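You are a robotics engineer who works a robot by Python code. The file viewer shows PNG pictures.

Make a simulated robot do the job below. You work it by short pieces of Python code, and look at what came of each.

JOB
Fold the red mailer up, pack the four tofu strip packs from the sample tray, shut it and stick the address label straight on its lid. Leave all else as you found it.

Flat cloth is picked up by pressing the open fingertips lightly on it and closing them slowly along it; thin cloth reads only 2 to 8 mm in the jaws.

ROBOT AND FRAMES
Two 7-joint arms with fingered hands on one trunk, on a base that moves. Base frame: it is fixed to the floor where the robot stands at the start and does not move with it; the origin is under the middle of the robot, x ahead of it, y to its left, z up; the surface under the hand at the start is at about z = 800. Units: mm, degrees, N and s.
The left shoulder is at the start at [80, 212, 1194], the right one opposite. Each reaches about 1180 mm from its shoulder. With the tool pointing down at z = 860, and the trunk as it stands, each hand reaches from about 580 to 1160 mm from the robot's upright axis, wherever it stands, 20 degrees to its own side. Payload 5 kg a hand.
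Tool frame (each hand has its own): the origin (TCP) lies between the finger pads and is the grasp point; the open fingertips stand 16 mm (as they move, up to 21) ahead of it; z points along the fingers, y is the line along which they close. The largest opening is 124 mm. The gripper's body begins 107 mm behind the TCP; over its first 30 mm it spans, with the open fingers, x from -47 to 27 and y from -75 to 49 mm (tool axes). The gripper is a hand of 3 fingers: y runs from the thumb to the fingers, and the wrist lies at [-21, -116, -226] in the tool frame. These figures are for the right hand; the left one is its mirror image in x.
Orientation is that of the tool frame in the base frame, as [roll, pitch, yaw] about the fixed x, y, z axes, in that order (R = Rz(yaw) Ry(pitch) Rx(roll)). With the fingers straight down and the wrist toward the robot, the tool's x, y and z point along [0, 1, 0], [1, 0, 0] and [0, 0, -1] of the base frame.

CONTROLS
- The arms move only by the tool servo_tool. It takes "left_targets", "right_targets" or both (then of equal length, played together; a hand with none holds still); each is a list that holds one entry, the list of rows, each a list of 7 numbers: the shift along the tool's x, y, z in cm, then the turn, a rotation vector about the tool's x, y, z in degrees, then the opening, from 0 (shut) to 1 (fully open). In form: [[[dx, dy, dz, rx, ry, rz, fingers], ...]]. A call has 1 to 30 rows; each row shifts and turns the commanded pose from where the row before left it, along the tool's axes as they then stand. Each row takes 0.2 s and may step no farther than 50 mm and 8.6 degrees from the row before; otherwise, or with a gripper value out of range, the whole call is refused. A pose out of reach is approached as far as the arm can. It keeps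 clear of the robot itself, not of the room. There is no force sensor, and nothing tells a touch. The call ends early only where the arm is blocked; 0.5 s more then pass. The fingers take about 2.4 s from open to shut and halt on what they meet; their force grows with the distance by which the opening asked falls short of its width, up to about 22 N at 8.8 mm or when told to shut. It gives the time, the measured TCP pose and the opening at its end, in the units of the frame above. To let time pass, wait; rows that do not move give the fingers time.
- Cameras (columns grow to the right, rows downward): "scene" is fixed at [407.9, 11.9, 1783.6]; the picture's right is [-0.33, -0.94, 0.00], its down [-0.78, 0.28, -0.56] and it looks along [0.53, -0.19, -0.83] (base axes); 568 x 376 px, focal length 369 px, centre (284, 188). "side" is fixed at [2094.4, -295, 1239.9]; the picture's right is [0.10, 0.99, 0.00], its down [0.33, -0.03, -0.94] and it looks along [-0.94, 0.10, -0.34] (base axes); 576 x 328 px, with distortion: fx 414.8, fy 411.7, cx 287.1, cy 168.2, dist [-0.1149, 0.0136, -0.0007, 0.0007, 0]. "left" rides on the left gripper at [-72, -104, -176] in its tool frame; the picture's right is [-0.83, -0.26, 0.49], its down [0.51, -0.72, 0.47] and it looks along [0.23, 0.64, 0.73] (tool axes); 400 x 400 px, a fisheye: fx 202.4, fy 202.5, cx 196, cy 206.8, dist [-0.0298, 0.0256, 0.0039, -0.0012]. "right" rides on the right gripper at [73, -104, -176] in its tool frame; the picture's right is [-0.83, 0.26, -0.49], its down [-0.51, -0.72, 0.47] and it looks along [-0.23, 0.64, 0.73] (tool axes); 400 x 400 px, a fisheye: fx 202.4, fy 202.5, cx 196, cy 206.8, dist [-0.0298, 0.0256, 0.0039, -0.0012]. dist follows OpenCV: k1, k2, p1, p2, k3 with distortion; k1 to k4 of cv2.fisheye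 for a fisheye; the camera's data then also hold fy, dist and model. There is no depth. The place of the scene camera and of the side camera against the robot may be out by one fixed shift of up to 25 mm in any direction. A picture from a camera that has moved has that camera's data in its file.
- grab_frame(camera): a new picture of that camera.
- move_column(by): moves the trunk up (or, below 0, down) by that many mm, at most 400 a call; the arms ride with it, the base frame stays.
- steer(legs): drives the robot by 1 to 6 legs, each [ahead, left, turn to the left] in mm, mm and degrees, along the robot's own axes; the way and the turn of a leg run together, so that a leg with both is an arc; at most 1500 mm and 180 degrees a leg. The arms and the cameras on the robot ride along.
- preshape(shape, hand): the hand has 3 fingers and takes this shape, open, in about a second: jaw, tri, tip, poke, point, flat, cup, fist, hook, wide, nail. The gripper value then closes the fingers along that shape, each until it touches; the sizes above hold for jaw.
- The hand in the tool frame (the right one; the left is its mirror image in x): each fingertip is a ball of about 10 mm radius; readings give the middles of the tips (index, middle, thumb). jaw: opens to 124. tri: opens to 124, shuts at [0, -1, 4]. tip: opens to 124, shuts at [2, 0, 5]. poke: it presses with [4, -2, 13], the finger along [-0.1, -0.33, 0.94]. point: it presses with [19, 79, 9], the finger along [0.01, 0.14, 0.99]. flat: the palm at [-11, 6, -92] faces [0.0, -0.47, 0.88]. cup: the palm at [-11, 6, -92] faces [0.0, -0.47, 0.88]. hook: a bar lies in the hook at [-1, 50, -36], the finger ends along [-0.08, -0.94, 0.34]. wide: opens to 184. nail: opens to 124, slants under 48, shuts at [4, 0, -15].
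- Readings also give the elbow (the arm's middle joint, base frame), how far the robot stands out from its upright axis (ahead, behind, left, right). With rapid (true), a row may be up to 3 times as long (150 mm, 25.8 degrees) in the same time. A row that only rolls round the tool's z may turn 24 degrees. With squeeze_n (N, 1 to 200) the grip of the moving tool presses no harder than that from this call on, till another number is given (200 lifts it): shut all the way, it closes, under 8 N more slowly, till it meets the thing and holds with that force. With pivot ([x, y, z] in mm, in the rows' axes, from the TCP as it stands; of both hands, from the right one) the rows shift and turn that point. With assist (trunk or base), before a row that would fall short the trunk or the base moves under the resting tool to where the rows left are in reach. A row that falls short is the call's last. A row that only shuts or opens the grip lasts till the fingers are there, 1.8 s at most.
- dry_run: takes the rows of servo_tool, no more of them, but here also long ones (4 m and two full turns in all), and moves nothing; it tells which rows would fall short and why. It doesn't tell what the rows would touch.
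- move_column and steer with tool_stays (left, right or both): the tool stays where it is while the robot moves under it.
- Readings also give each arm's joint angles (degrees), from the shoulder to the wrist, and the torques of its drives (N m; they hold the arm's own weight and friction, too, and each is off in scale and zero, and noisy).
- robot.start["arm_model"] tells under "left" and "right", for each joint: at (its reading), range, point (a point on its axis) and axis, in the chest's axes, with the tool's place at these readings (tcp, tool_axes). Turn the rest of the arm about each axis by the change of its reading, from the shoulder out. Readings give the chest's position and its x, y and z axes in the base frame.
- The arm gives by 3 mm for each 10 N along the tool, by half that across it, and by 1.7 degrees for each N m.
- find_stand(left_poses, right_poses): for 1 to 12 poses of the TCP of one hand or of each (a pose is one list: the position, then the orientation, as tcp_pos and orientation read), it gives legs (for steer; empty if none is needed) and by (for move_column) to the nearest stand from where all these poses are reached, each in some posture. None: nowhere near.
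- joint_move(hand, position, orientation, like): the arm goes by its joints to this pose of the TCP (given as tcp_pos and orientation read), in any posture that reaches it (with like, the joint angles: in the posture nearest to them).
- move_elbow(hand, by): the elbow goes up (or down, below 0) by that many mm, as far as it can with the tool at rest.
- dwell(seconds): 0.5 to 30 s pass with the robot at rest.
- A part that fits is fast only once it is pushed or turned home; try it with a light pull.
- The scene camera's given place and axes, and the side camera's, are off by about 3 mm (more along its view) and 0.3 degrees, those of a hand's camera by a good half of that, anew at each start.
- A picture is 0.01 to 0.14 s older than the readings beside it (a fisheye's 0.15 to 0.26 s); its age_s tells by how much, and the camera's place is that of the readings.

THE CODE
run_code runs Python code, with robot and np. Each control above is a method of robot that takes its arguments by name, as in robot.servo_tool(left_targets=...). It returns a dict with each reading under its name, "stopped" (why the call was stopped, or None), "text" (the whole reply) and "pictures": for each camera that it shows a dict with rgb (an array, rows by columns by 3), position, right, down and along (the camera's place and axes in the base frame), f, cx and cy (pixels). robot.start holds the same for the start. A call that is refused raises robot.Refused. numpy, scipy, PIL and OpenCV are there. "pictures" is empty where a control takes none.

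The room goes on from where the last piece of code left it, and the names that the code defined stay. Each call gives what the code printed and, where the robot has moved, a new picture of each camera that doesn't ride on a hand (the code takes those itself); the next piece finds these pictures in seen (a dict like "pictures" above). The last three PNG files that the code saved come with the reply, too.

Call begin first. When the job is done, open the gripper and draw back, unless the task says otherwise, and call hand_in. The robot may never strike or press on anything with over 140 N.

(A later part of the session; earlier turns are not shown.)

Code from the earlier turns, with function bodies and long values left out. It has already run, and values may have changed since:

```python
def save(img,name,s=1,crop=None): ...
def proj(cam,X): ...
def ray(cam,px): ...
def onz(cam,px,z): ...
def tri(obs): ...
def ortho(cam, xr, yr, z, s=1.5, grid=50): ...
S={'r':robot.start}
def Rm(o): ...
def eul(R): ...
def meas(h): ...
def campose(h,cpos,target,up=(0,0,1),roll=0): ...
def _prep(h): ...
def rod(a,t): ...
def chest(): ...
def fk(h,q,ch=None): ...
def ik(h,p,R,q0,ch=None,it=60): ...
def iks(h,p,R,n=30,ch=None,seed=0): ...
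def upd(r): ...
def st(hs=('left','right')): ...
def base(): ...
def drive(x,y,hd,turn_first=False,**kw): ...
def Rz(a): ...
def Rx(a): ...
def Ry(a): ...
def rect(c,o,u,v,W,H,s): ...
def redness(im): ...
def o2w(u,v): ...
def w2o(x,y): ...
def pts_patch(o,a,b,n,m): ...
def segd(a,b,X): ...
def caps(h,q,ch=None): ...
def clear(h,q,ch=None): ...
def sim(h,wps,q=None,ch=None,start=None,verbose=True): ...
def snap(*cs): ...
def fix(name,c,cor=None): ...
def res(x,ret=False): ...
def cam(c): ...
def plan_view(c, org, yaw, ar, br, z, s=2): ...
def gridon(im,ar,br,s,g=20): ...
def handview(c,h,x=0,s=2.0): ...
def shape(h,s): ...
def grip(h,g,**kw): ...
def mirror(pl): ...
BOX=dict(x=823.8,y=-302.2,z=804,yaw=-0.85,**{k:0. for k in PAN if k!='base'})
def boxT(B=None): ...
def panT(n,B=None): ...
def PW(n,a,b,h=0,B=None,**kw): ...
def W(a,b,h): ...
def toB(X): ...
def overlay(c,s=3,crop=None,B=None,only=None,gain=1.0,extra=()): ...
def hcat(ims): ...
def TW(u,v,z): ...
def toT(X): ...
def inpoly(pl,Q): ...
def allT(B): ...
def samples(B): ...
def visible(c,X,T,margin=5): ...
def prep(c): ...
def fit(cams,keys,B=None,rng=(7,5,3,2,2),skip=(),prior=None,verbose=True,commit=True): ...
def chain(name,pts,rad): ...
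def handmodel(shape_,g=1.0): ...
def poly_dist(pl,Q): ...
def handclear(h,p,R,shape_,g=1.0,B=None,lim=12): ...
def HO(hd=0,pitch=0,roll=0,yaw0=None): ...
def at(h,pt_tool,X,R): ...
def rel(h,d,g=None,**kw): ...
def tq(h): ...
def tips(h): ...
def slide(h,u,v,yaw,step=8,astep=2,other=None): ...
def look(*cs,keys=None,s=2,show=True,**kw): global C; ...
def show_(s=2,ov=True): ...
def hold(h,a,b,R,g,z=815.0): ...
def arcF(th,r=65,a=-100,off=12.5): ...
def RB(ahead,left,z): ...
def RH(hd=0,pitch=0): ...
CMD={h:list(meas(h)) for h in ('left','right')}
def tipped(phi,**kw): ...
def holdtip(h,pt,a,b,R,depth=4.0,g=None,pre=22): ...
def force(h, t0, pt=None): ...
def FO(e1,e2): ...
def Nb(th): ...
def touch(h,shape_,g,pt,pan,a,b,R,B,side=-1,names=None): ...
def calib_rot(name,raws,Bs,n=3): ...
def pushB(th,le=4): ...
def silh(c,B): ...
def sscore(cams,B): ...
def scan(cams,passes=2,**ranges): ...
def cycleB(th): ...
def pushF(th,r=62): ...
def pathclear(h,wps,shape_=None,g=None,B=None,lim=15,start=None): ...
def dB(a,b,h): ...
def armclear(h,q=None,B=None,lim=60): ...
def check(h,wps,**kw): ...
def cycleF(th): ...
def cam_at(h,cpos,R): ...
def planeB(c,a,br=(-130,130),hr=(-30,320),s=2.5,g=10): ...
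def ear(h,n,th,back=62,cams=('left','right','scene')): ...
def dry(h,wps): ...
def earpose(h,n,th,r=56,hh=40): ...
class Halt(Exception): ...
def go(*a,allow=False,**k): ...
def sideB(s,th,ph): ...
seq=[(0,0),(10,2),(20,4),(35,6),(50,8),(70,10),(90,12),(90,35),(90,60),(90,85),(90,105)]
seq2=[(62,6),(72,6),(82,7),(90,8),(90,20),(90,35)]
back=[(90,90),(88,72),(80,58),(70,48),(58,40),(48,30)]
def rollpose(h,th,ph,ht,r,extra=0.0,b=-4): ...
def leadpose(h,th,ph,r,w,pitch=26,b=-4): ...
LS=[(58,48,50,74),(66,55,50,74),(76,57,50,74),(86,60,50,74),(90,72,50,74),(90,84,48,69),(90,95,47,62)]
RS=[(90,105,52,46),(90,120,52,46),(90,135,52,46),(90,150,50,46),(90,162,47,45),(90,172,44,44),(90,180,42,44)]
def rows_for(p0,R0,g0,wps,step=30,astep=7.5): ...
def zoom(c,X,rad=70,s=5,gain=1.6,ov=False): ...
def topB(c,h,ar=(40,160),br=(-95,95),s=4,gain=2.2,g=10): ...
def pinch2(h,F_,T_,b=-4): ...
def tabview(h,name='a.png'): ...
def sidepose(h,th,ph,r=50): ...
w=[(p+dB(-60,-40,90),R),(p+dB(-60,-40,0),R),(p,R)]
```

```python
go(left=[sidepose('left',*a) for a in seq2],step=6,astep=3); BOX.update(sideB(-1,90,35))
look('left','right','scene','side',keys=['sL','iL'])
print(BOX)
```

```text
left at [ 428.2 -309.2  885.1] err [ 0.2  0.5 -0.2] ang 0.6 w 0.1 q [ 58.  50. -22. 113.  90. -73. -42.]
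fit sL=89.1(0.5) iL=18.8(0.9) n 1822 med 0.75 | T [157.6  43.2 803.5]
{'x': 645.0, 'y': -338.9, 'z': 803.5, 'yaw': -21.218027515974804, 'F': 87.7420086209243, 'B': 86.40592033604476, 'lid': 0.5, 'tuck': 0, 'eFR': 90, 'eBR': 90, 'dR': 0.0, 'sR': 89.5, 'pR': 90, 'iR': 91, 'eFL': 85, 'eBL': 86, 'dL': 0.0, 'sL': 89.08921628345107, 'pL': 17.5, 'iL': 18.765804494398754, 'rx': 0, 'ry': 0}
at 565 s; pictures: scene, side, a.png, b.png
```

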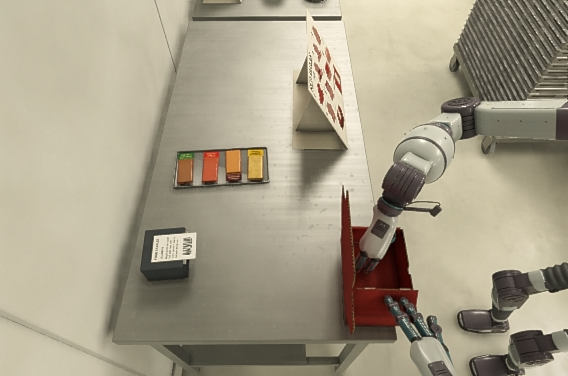

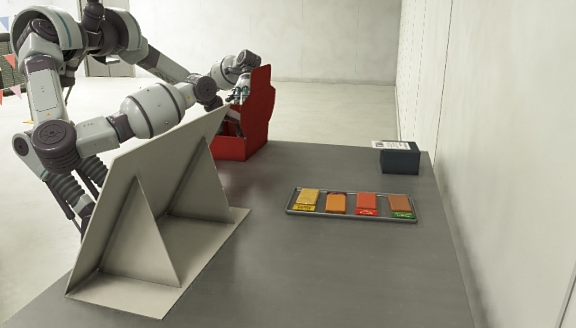

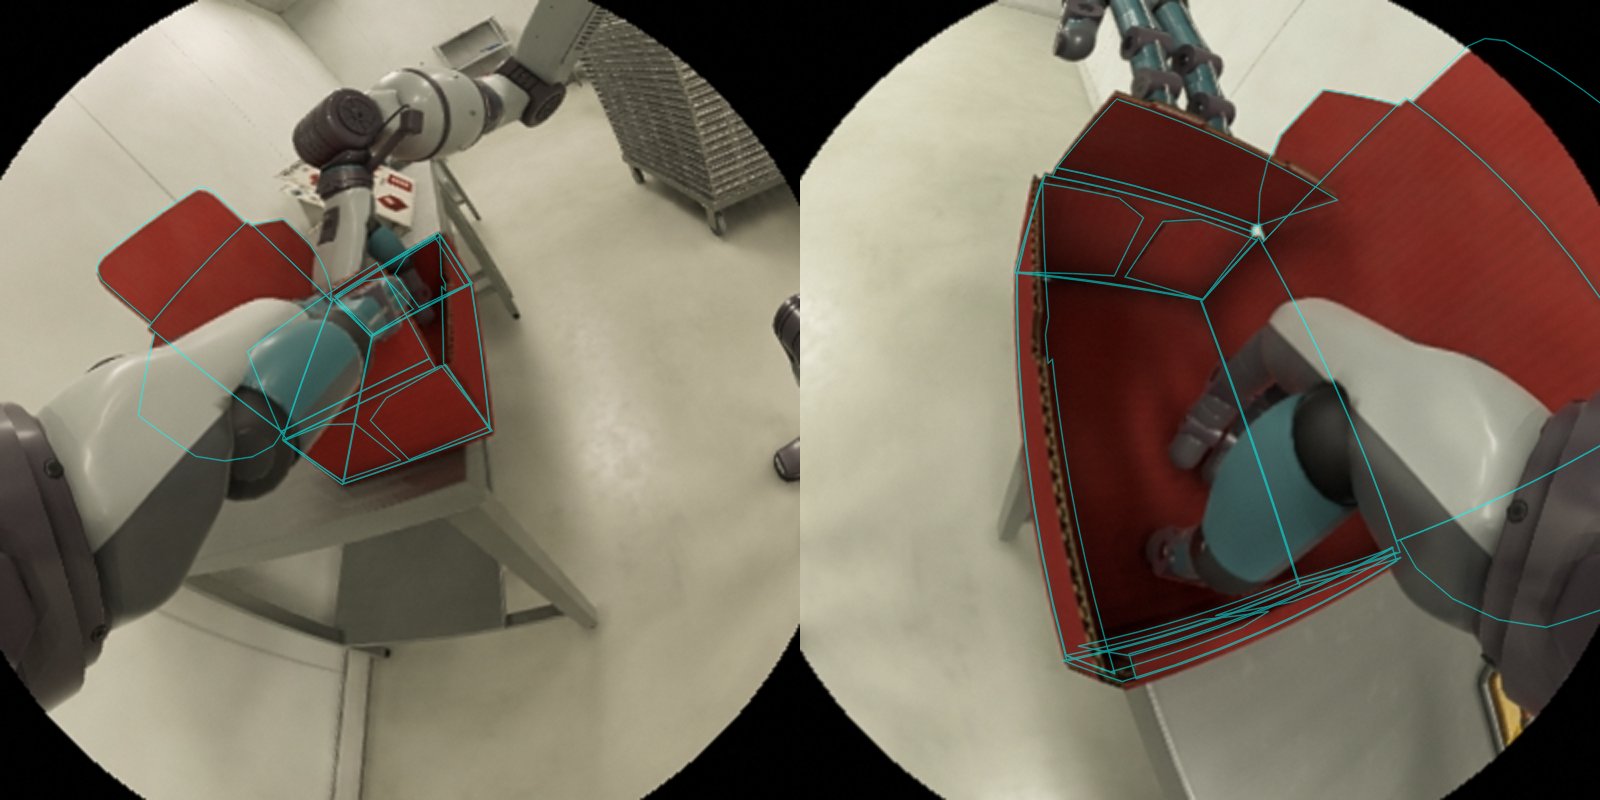

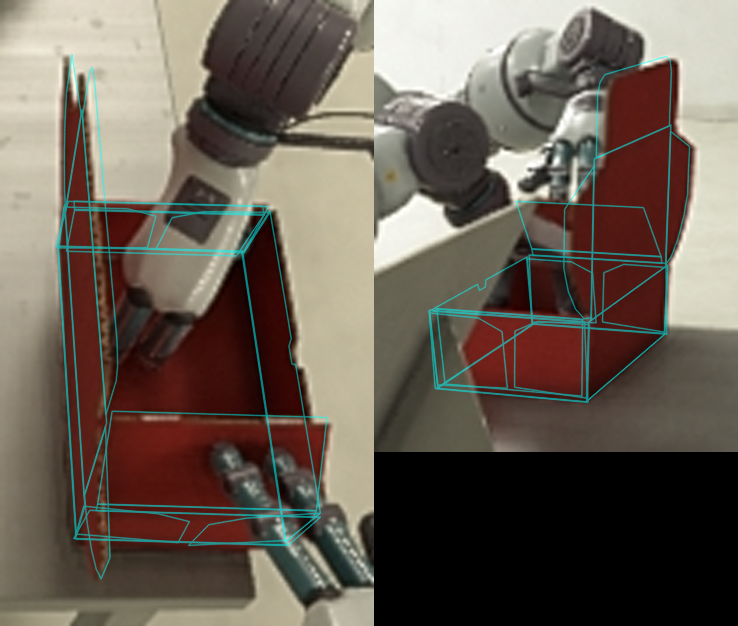

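```python
go(left=[sidepose('left',*a) for a in [(90,48),(90,62),(90,75)]],step=6,astep=3); BOX.update(sideB(-1,90,75))
look('left','right','scene','side',keys=['sL','iL'])
print(BOX)
```

```text
left at [ 446.7 -317.   887.8] err [-0.3  0.4  0.8] ang 0.6 w 0.1 q [ 66.  48. -30. 116.  78. -81. -33.]
fit sL=92.0(0.4) iL=29.5(0.6) n 1780 med 0.75 | T [157.6  43.2 803.5]
{'x': 645.0, 'y': -338.9, 'z': 803.5, 'yaw': -21.218027515974804, 'F': 87.7420086209243, 'B': 86.40592033604476, 'lid': 0.5, 'tuck': 0, 'eFR': 90, 'eBR': 90, 'dR': 0.0, 'sR': 89.5, 'pR': 90, 'iR': 91, 'eFL': 85, 'eBL': 86, 'dL': 0.0, 'sL': 92.00945293078472, 'pL': 37.5, 'iL': 29.482992619770663, 'rx': 0, 'ry': 0}
at 567 s; pictures: scene, side, a.png, b.png
```

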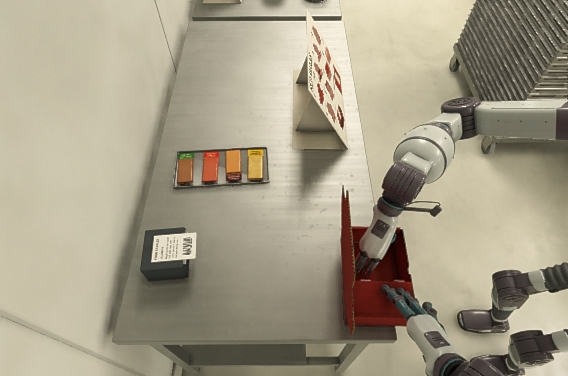

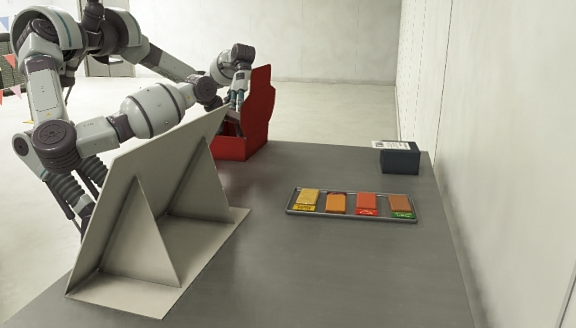

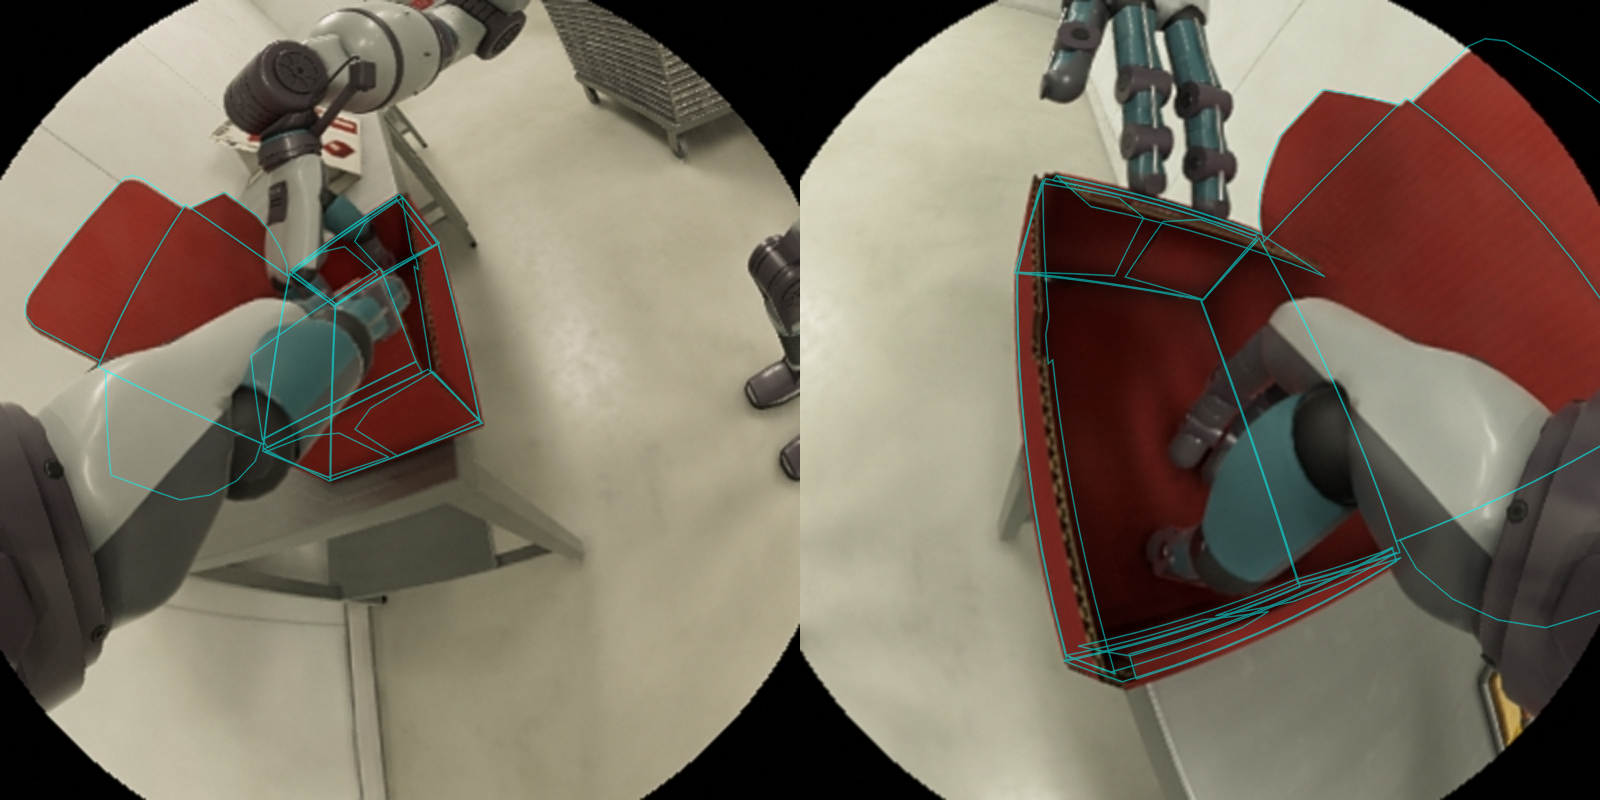

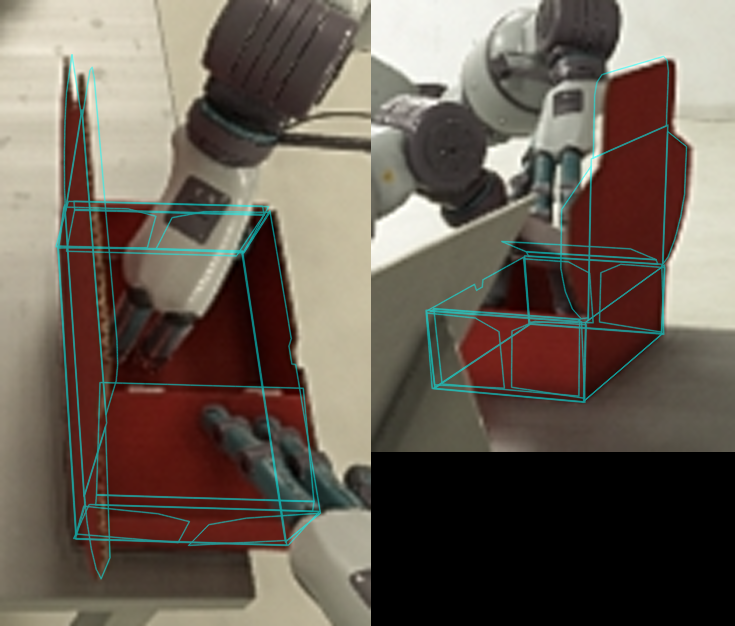

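```python
go(left=[sidepose('left',*a) for a in [(90,85,49),(90,95,47),(90,105,45)]],step=5,astep=3); BOX.update(sideB(-1,90,100))
look('left','right','scene','side',keys=['sL','iL'])
print(BOX)
```

```text
left at [ 448.5 -320.9  884.8] err [ 1.3 -0.   0.8] ang 0.2 w 0.1 q [ 71.  46. -36. 118.  71. -88. -27.]
fit sL=89.3(0.4) iL=47.9(0.8) n 1683 med 0.75 | T [157.6  43.2 803.5]
{'x': 645.0, 'y': -338.9, 'z': 803.5, 'yaw': -21.218027515974804, 'F': 87.7420086209243, 'B': 86.40592033604476, 'lid': 0.5, 'tuck': 0, 'eFR': 90, 'eBR': 90, 'dR': 0.0, 'sR': 89.5, 'pR': 90, 'iR': 91, 'eFL': 85, 'eBL': 86, 'dL': 0.0, 'sL': 89.28446357488153, 'pL': 50.0, 'iL': 47.86242581890733, 'rx': 0, 'ry': 0}
at 570 s; pictures: scene, side, a.png, b.png
```

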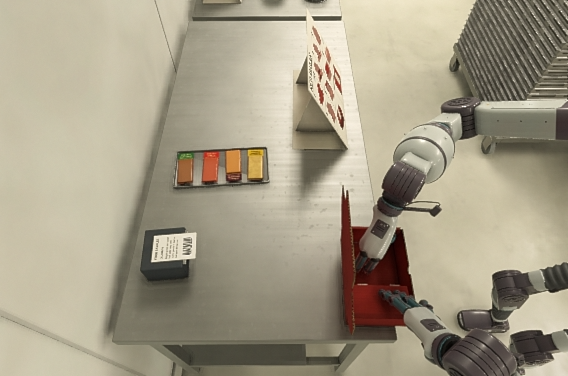

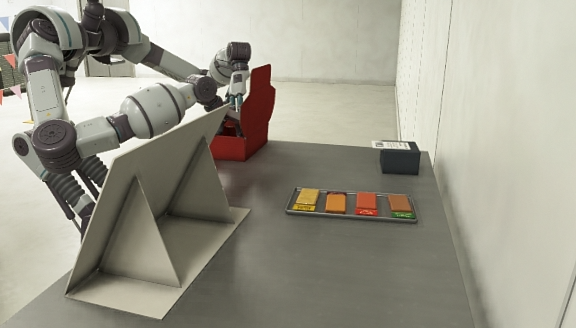

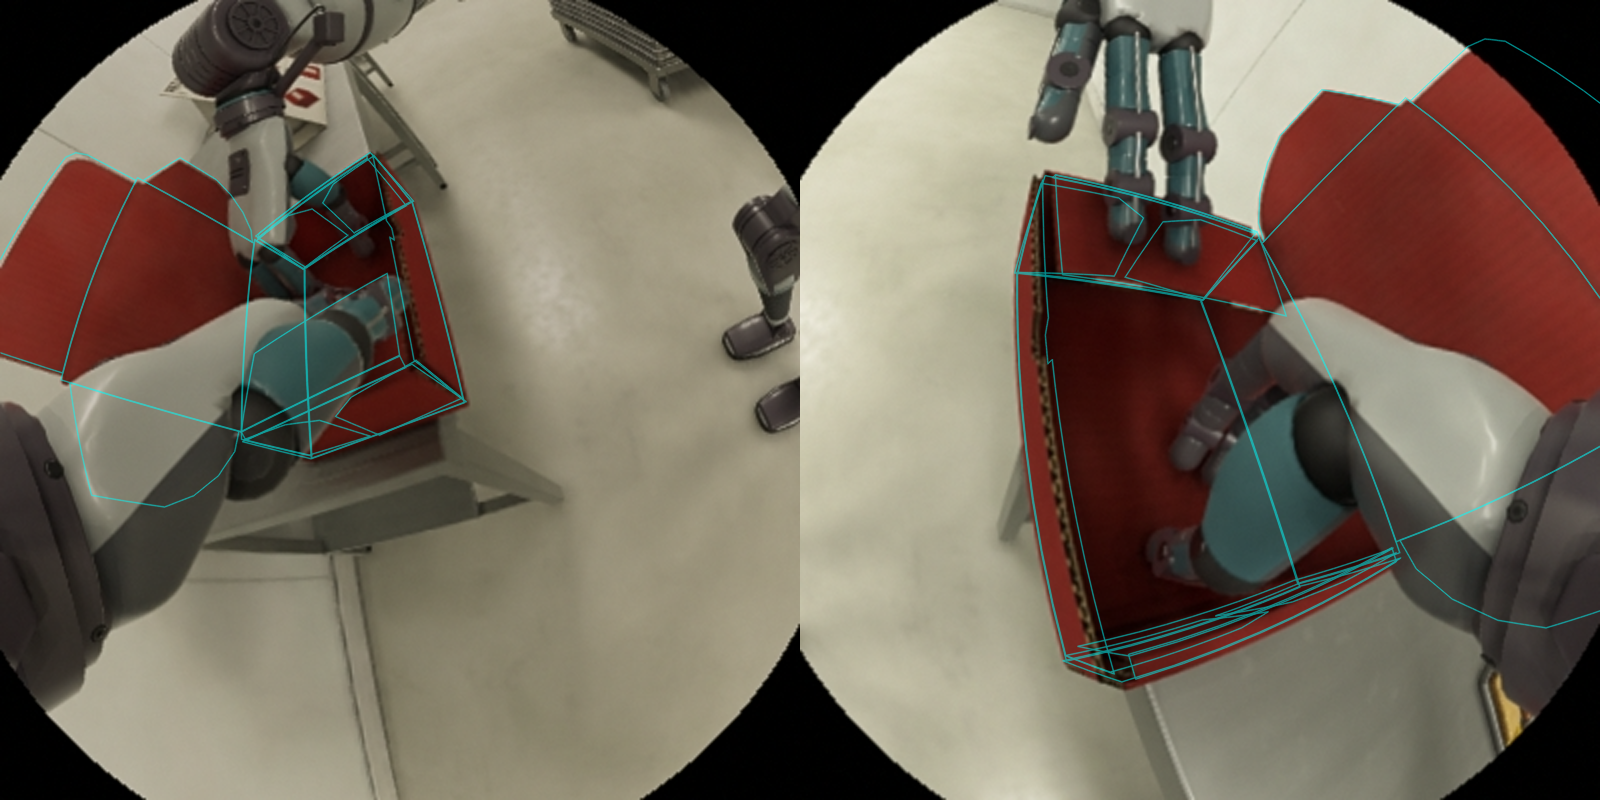

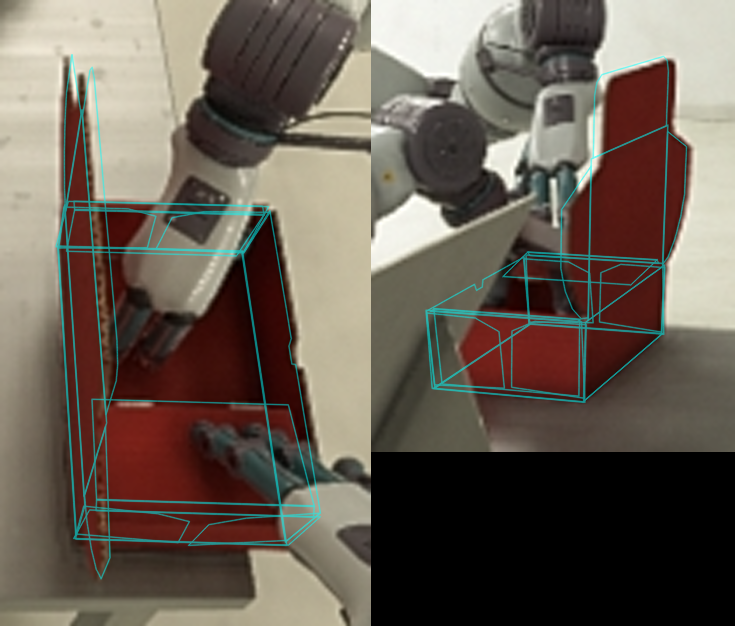

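```python
go(left=[sidepose('left',*a,r=45) for a in back],step=8,astep=4); BOX.update(sideB(-1,66,55))
p,R=CMD['left']
go(left=(p+dB(-40,-30,40),R),step=20)
look('left','right','scene','side',keys=['sL','iL'])
print(BOX)
```

```text
left at [ 349.6 -293.1  834. ] err [-1.2  0.  -0.7] ang 0.7 w 0.1 q [ 40.  54.  -9. 108. 103. -63. -55.]
left at [ 302.2 -305.6  874.4] err [-0.4  1.  -0.3] ang 0.4 w 0.1 q [ 34.  58.  -0. 110. 109. -65. -56.]
fit sL=63.6(0.3) iL=34.5(0.5) n 1925 med 0.65 | T [157.6  43.2 803.5]
{'x': 645.0, 'y': -338.9, 'z': 803.5, 'yaw': -21.218027515974804, 'F': 87.7420086209243, 'B': 86.40592033604476, 'lid': 0.5, 'tuck': 0, 'eFR': 90, 'eBR': 90, 'dR': 0.0, 'sR': 89.5, 'pR': 90, 'iR': 91, 'eFL': 85, 'eBL': 86, 'dL': 0.0, 'sL': 63.61860992360814, 'pL': 27.5, 'iL': 34.49746844378204, 'rx': 0, 'ry': 0}
at 576 s; pictures: scene, side, a.png, b.png
```

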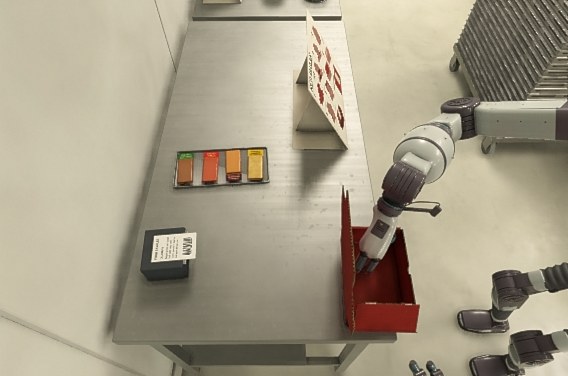

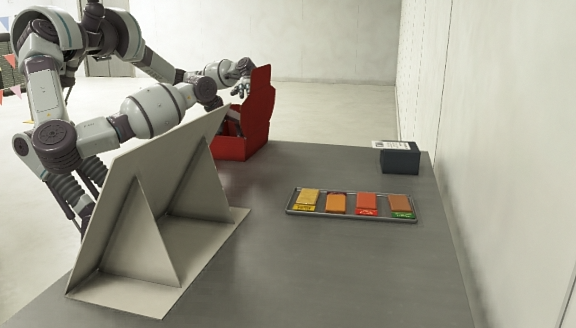

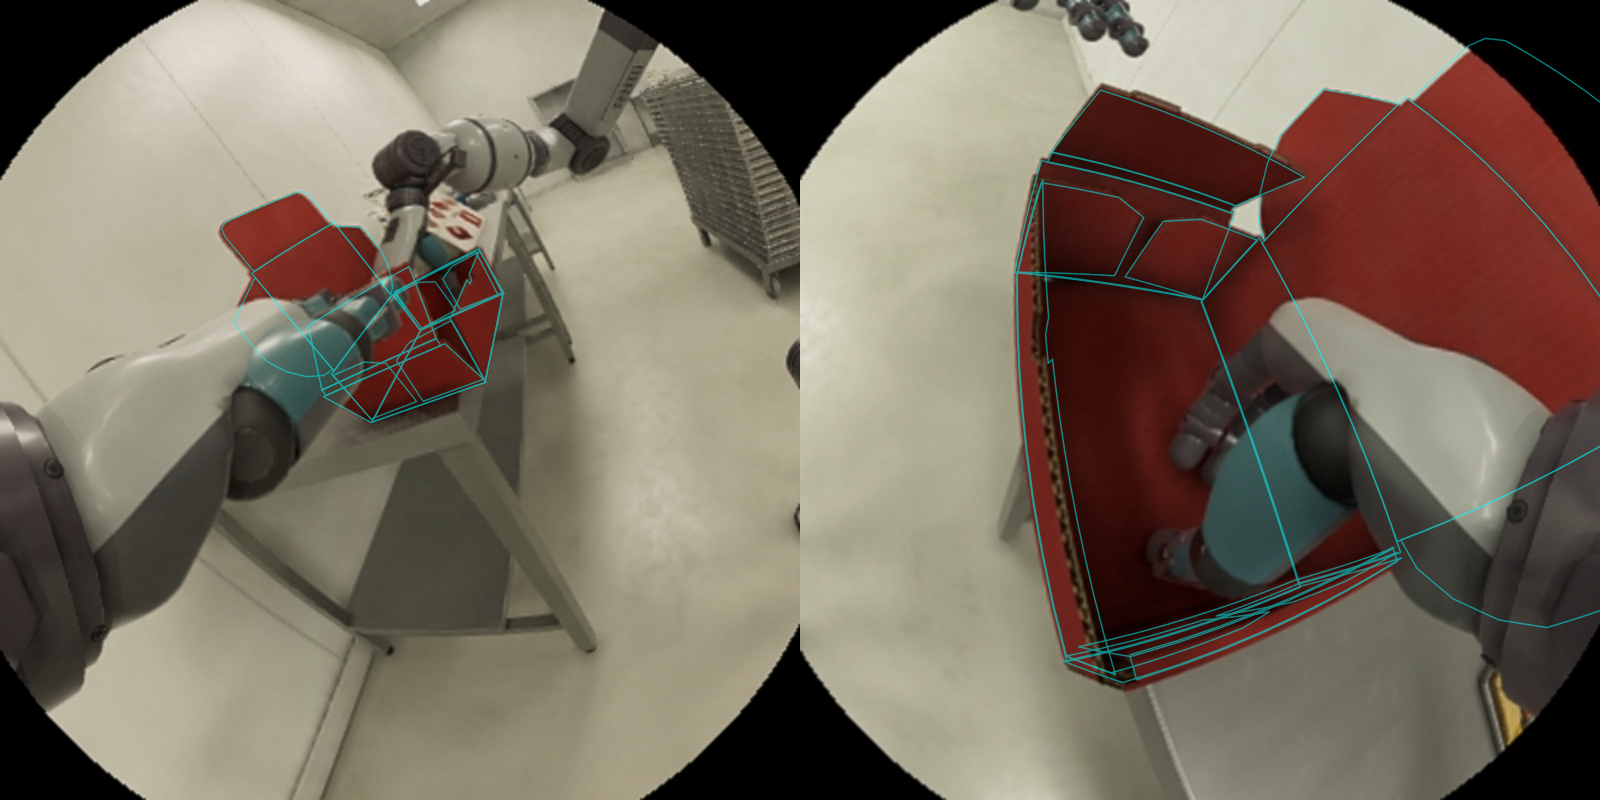

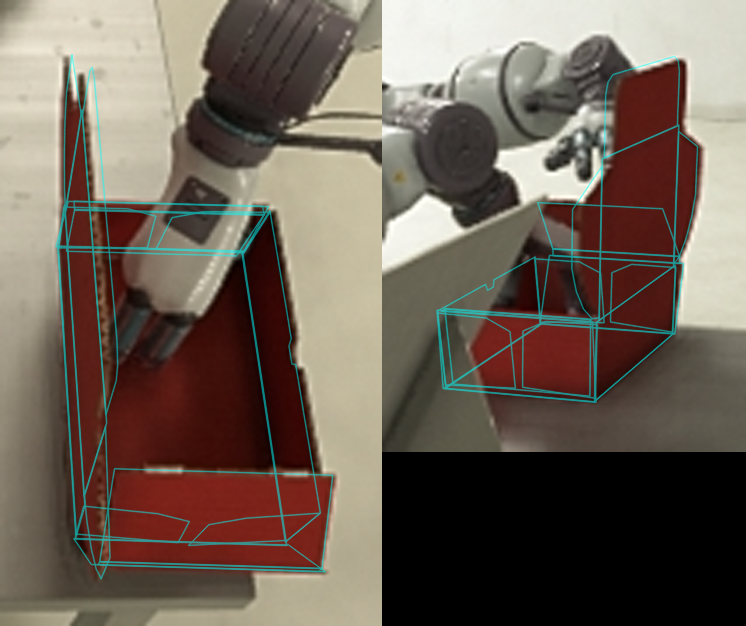

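```python
p,R=CMD['left']
go(left=(p+dB(-10,-10,50),R),step=20)
r=upd(robot.move_elbow(hand='left',by=150)); print(r['text'][:200]); st()
shape('left','jaw'); print(grip('left',74/124)); st()
h='left'; s=-1
plan=[leadpose(h,*a) for a in LS]+[rollpose(h,*a) for a in RS]
for a in plan: print(np.round(toB(a[0]),1), round(a[2]*124,1), round(a[4],1))
ap=[(plan[0][0]+dB(s*8,-40,25),HO(s*80,26)),plan[0][:2]]
print(toB(meas('left')[0]), toB(ap[0][0]))
print(dry('left',ap+[a[:2] for a in plan[1:]]))
sim('left',ap+[a[:2] for a in plan[1:]]);
print(pathclear('left',ap[:1]))
```

```text
left at [ 290.8 -311.8  923.7] err [ 1.1  0.5 -1. ] ang 0.2 w 0.1 q [ 34.  62.   3. 113. 112. -66. -53.]
clock: 578.7
left_tcp_pos: [290.6, -311.8, 923.2]
left_orientation: [155.8, 0.0, 92.4]
left_gripper_width: 0.1
left_shape: flat
left_fingertips: [[-16.7, 119.4, -29.7], [15.3, 131.2, -24.4], [-50.7, 6
left [ 290.6 -311.8  923.2] [155.8   0.   92.4] w 0.1 flat q [ 42.   80.5 -19.6 112.4 131.8 -48.1 -66.1] el [-192.2 -634.1 1116.1]
right [ 693.  -357.1  818.8] [ 179.9    0.2 -146.2] w 35.3 jaw q [ 73.2  39.5 -49.  111.3  58.4 -70.2   1. ] el [ 993.2 -808.8  930. ]
74.3
left [ 290.7 -311.7  923.4] [155.7   0.   92.5] w 74.3 jaw q [ 41.9  80.5 -19.5 112.4 131.8 -48.1 -66.1] el [-192.2 -634.1 1116.1]
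right [ 692.9 -357.   818.8] [ 180.     0.2 -146.2] w 35.2 jaw q [ 73.2  39.5 -49.  111.4  58.4 -70.2   1. ] el [ 993.2 -808.8  930. ]
[-203.9   -4.   109.3] 74.0 26
[-179.4   -4.   112.1] 74.0 26
[-155.1   -4.   112.1] 74.0 26
[-130.7   -4.   106.8] 74.0 26
[-114.9   -4.    95.2] 74.0 26
[-109.4   -4.    85.9] 69.0 26
[-104.3   -4.    77.8] 62.0 26
[-99.3  -4.   70.6] 52.8 26.5
[-99.2  -4.   64.2] 47.2 16.8
[-100.7   -4.    58.1] 40.7 6.7
[-103.8   -4.    51.6] 33.2 -1.8
[-107.5   -4.    47. ] 25.7 -6.0
[-111.    -4.    43.8] 18.6 -7.9
[-113.8   -4.    41.4] 12.9 -10.5
[-340.1 -102.9  119.9] [-211.9  -44.   134.3]
every row is in reach
sim left err 0.001 margin 33 {'card': (488, 'fing'), 'wall': (607, 'wrist'), 'disp': (477, 'hand'), 'table': (110, 'hand')} q_end [ 87.  40. -58. 100.  84. -82. -40.]
{}
at 581 s; pictures: scene, side
```

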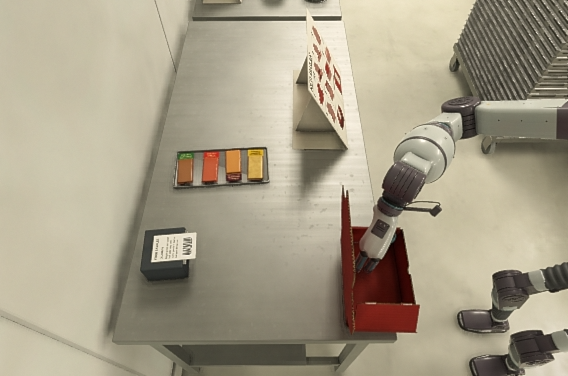

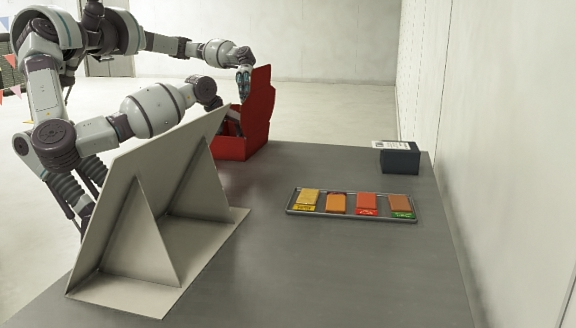

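```python
go(left=ap[:1],step=20); go(left=[plan[0][:3]],step=8)
go(left=[a[:3] for a in plan[1:5]],step=6,astep=3); BOX.update(sideB(-1,90,72))
look('left','right','scene','side',keys=['sL','iL'])
print(BOX); print([np.round(toB(t),1) for t in tips('left')])
```

```text
left at [ 430.8 -303.4  938.3] err [-0.7 -0.2  0.5] ang 0.2 w 74.4 q [ 66.  58. -33. 107. 117. -64. -56.]
left at [ 454.7 -270.3  912.8] err [ 1.2 -1.5  0. ] ang 0.4 w 74.4 q [ 72.  50. -36.  94. 118. -75. -65.]
left at [ 535.2 -300.6  898.4] err [-1.3  0.4 -0.3] ang 0.1 w 73.8 q [ 74.  44. -40.  98. 112. -70. -60.]
fit sL=91.9(0.4) iL=32.1(0.7) n 1642 med 0.75 | T [157.6  43.2 803.5]
{'x': 645.0, 'y': -338.9, 'z': 803.5, 'yaw': -21.218027515974804, 'F': 87.7420086209243, 'B': 86.40592033604476, 'lid': 0.5, 'tuck': 0, 'eFR': 90, 'eBR': 90, 'dR': 0.0, 'sR': 89.5, 'pR': 90, 'iR': 91, 'eFL': 85, 'eBL': 86, 'dL': 0.0, 'sL': 91.86486366235661, 'pL': 36.0, 'iL': 32.13258325516868, 'rx': 0, 'ry': 0}
[array([-73. , -11.7, 112.9]), array([-72.5,  10.7, 112. ]), array([-157.7,   -4.2,   70.4])]
at 590 s; pictures: scene, side, a.png, b.png
```

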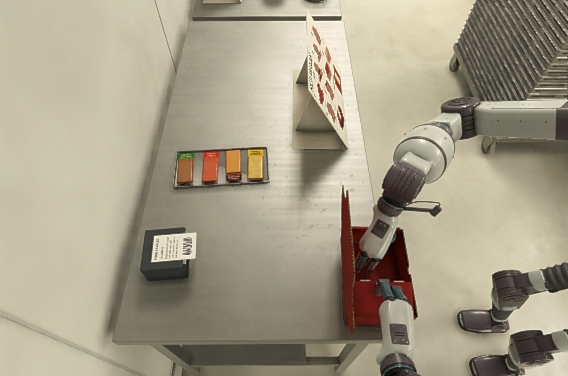

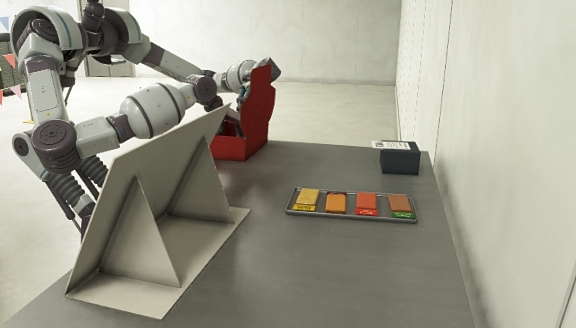

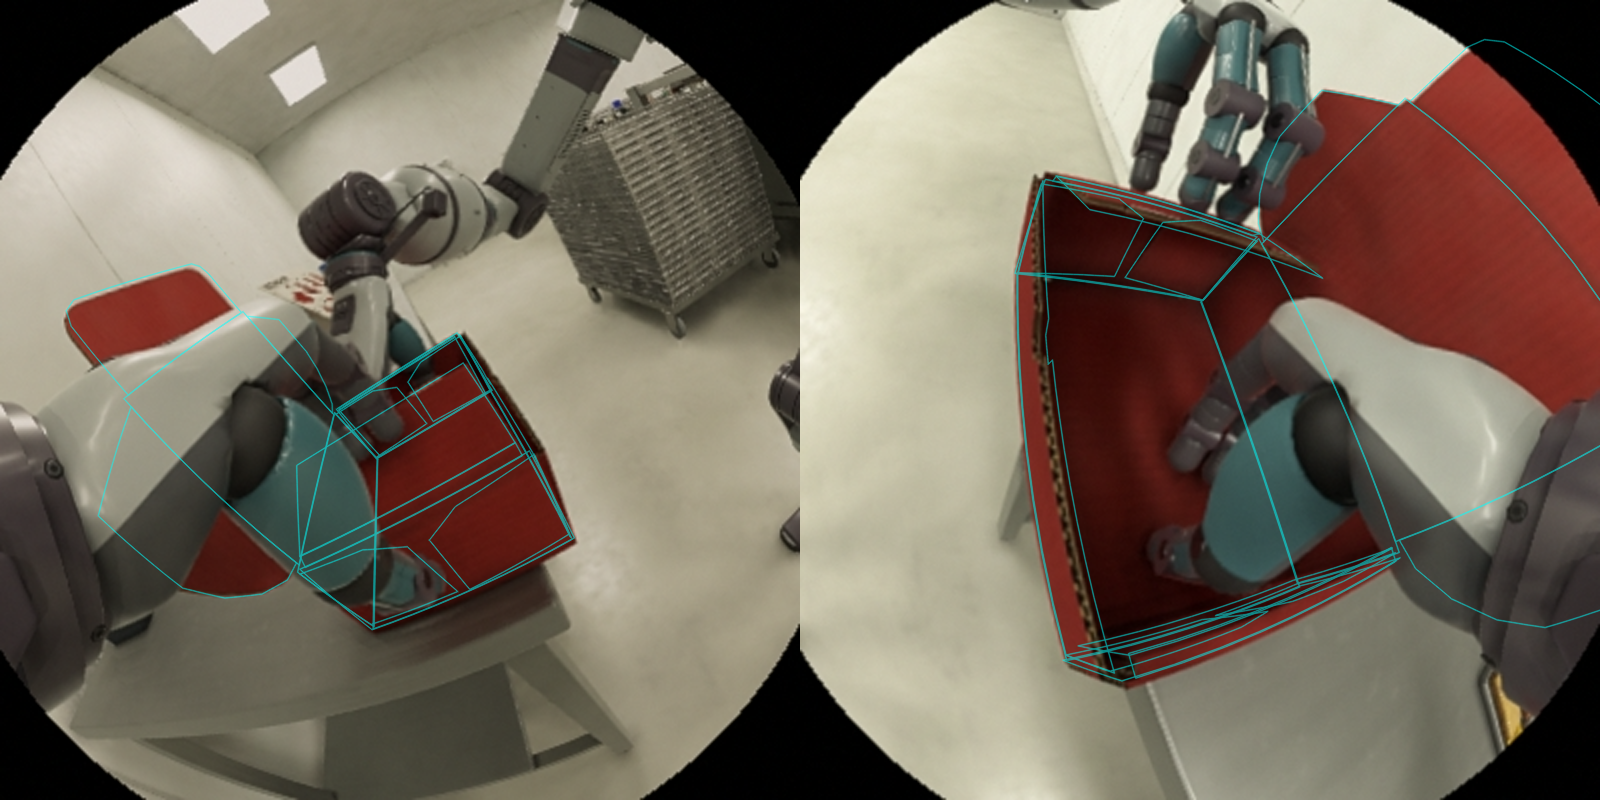

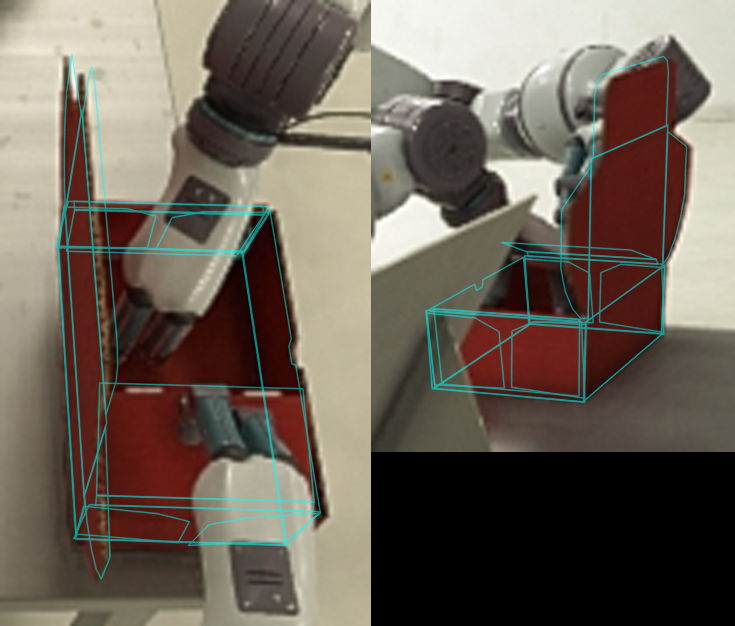

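```python
go(left=[a[:3] for a in plan[5:10]],step=4,astep=3); BOX.update(sideB(-1,90,130))
look('left','right','scene','side',keys=['sL','iL'])
print(BOX); print([np.round(toB(t),1) for t in tips('left')])
```

```text
left at [ 548.6 -305.9  863.9] err [-1.   0.3  2.3] ang 0.7 w 42.7 q [ 81.  42. -50. 100.  95. -74. -48.]
fit sL=89.5(0.4) iL=64.5(0.9) n 1567 med 0.75 | T [157.6  43.2 803.5]
{'x': 645.0, 'y': -338.9, 'z': 803.5, 'yaw': -21.218027515974804, 'F': 87.7420086209243, 'B': 86.40592033604476, 'lid': 0.5, 'tuck': 0, 'eFR': 90, 'eBR': 90, 'dR': 0.0, 'sR': 89.5, 'pR': 90, 'iR': 91, 'eFL': 85, 'eBL': 86, 'dL': 0.0, 'sL': 89.47552190081302, 'pL': 65.0, 'iL': 64.5280138361696, 'rx': 0, 'ry': 0}
[array([-72.8, -12.2,  59.1]), array([-70.9,  12. ,  58. ]), array([-132.6,   -4.3,   52.6])]
at 594 s; pictures: scene, side, a.png, b.png
```

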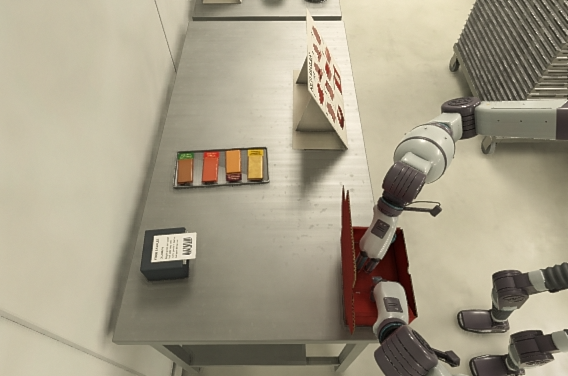

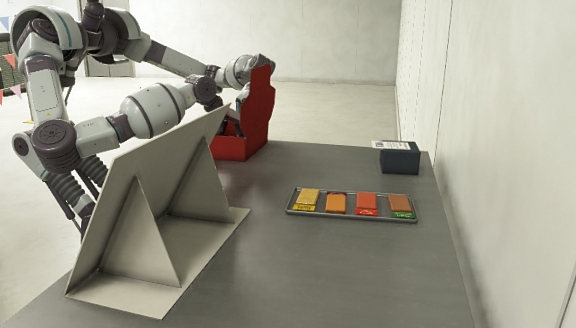

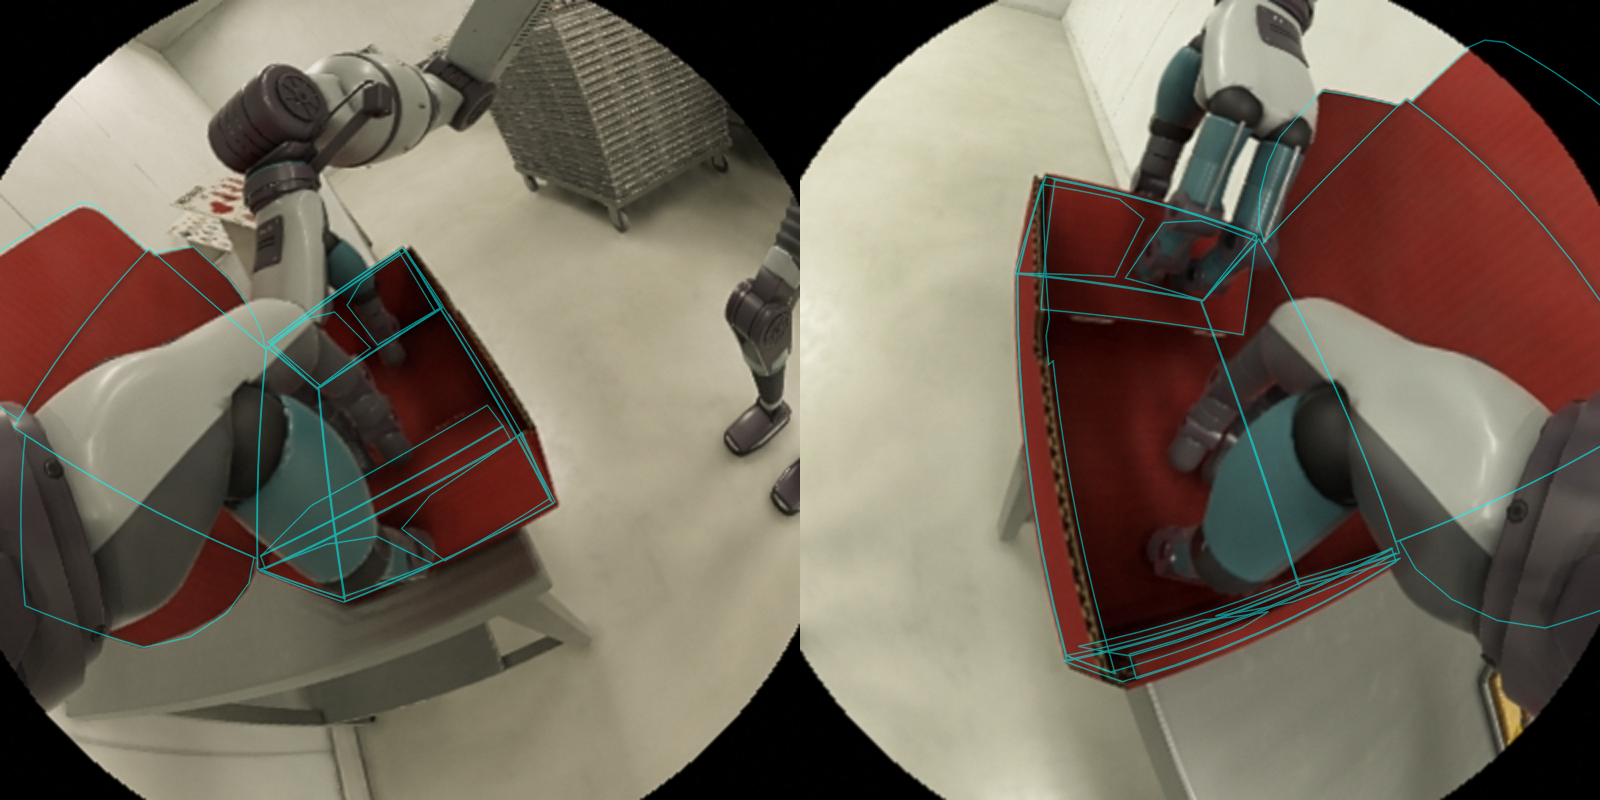

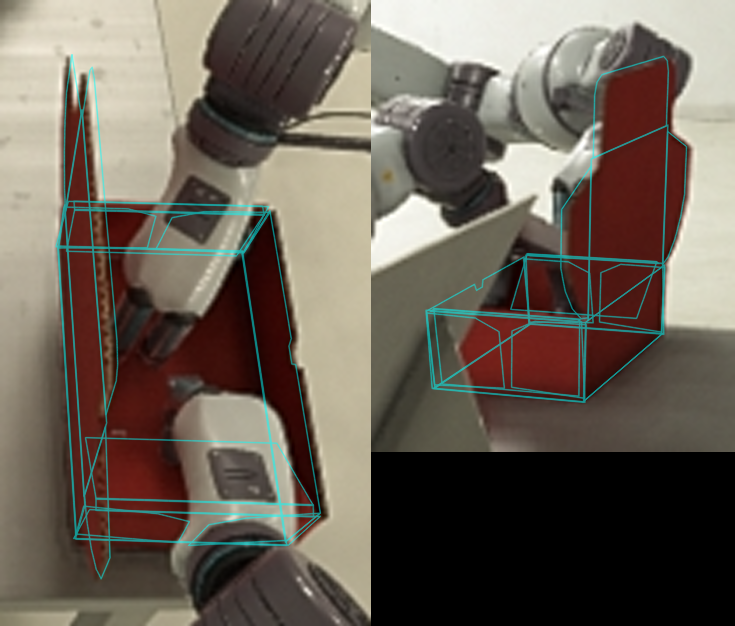

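```python
go(left=[a[:3] for a in plan[10:12]],step=4,astep=3); BOX.update(sideB(-1,90,158))
print([np.round(toB(t),1) for t in tips('left')])
go(left=[pinch2('left',(88,22),(133,39)),pinch2('left',(89,18),(133.5,37))],step=3,astep=3)
look('left','right','scene',show=False); tabview('left')
print([np.round(toB(t),1) for t in tips('left')], S['r']['left_gripper_width'])
```

```text
left at [ 543.  -303.5  850.8] err [-0.4  0.2  0.3] ang 0.4 w 33.1 q [ 86.  40. -57. 100.  87. -80. -42.]
[array([-85.8, -11. ,  41.1]), array([-84.5,  12.9,  42.2]), array([-132.5,   -4.4,   45.8])]
left at [ 543.4 -302.6  837.2] err [1.8 0.4 3.2] ang 1.0 w 32.9 q [ 92.  36. -64.  99.  77. -89. -35.]
[array([-90.6, -12.3,  22.4]), array([-87.1,  12.7,  21. ]), array([-133. ,   -4.4,   41.2])] 31.5
at 598 s; pictures: scene, side, a.png
```

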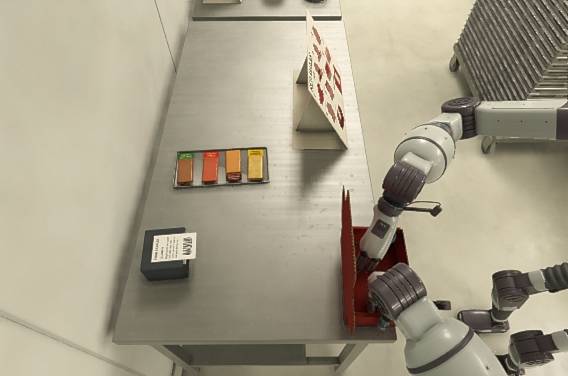

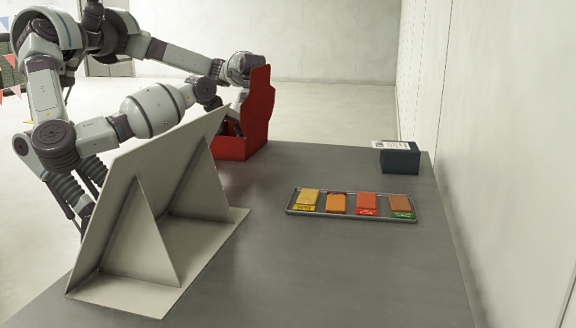

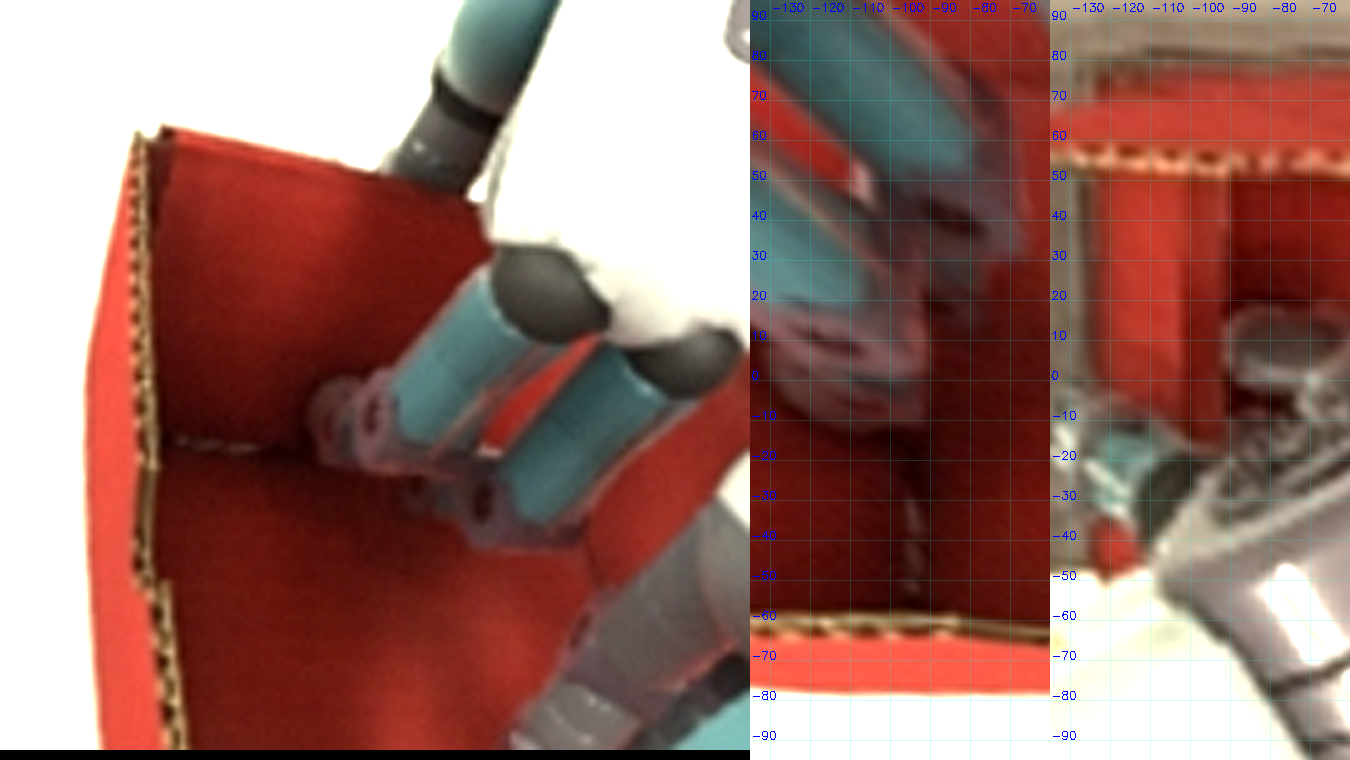

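```python
print(grip('left',0)); 
look('left','right','scene',show=False); tabview('left')
print([np.round(toB(t),1) for t in tips('left')], S['r']['left_gripper_width'], toB(meas('left')[0]), toB(CMD['left'][0]))
```

```text
30.5
[array([-94.5, -11.5,  22.4]), array([-92.3,  10.7,  21.6]), array([-130. ,   -4.4,   38.3])] 29.0 [-109.3   -4.    31.7] [-109.4   -4.    30.5]
at 600 s; pictures: scene, side, a.png
```

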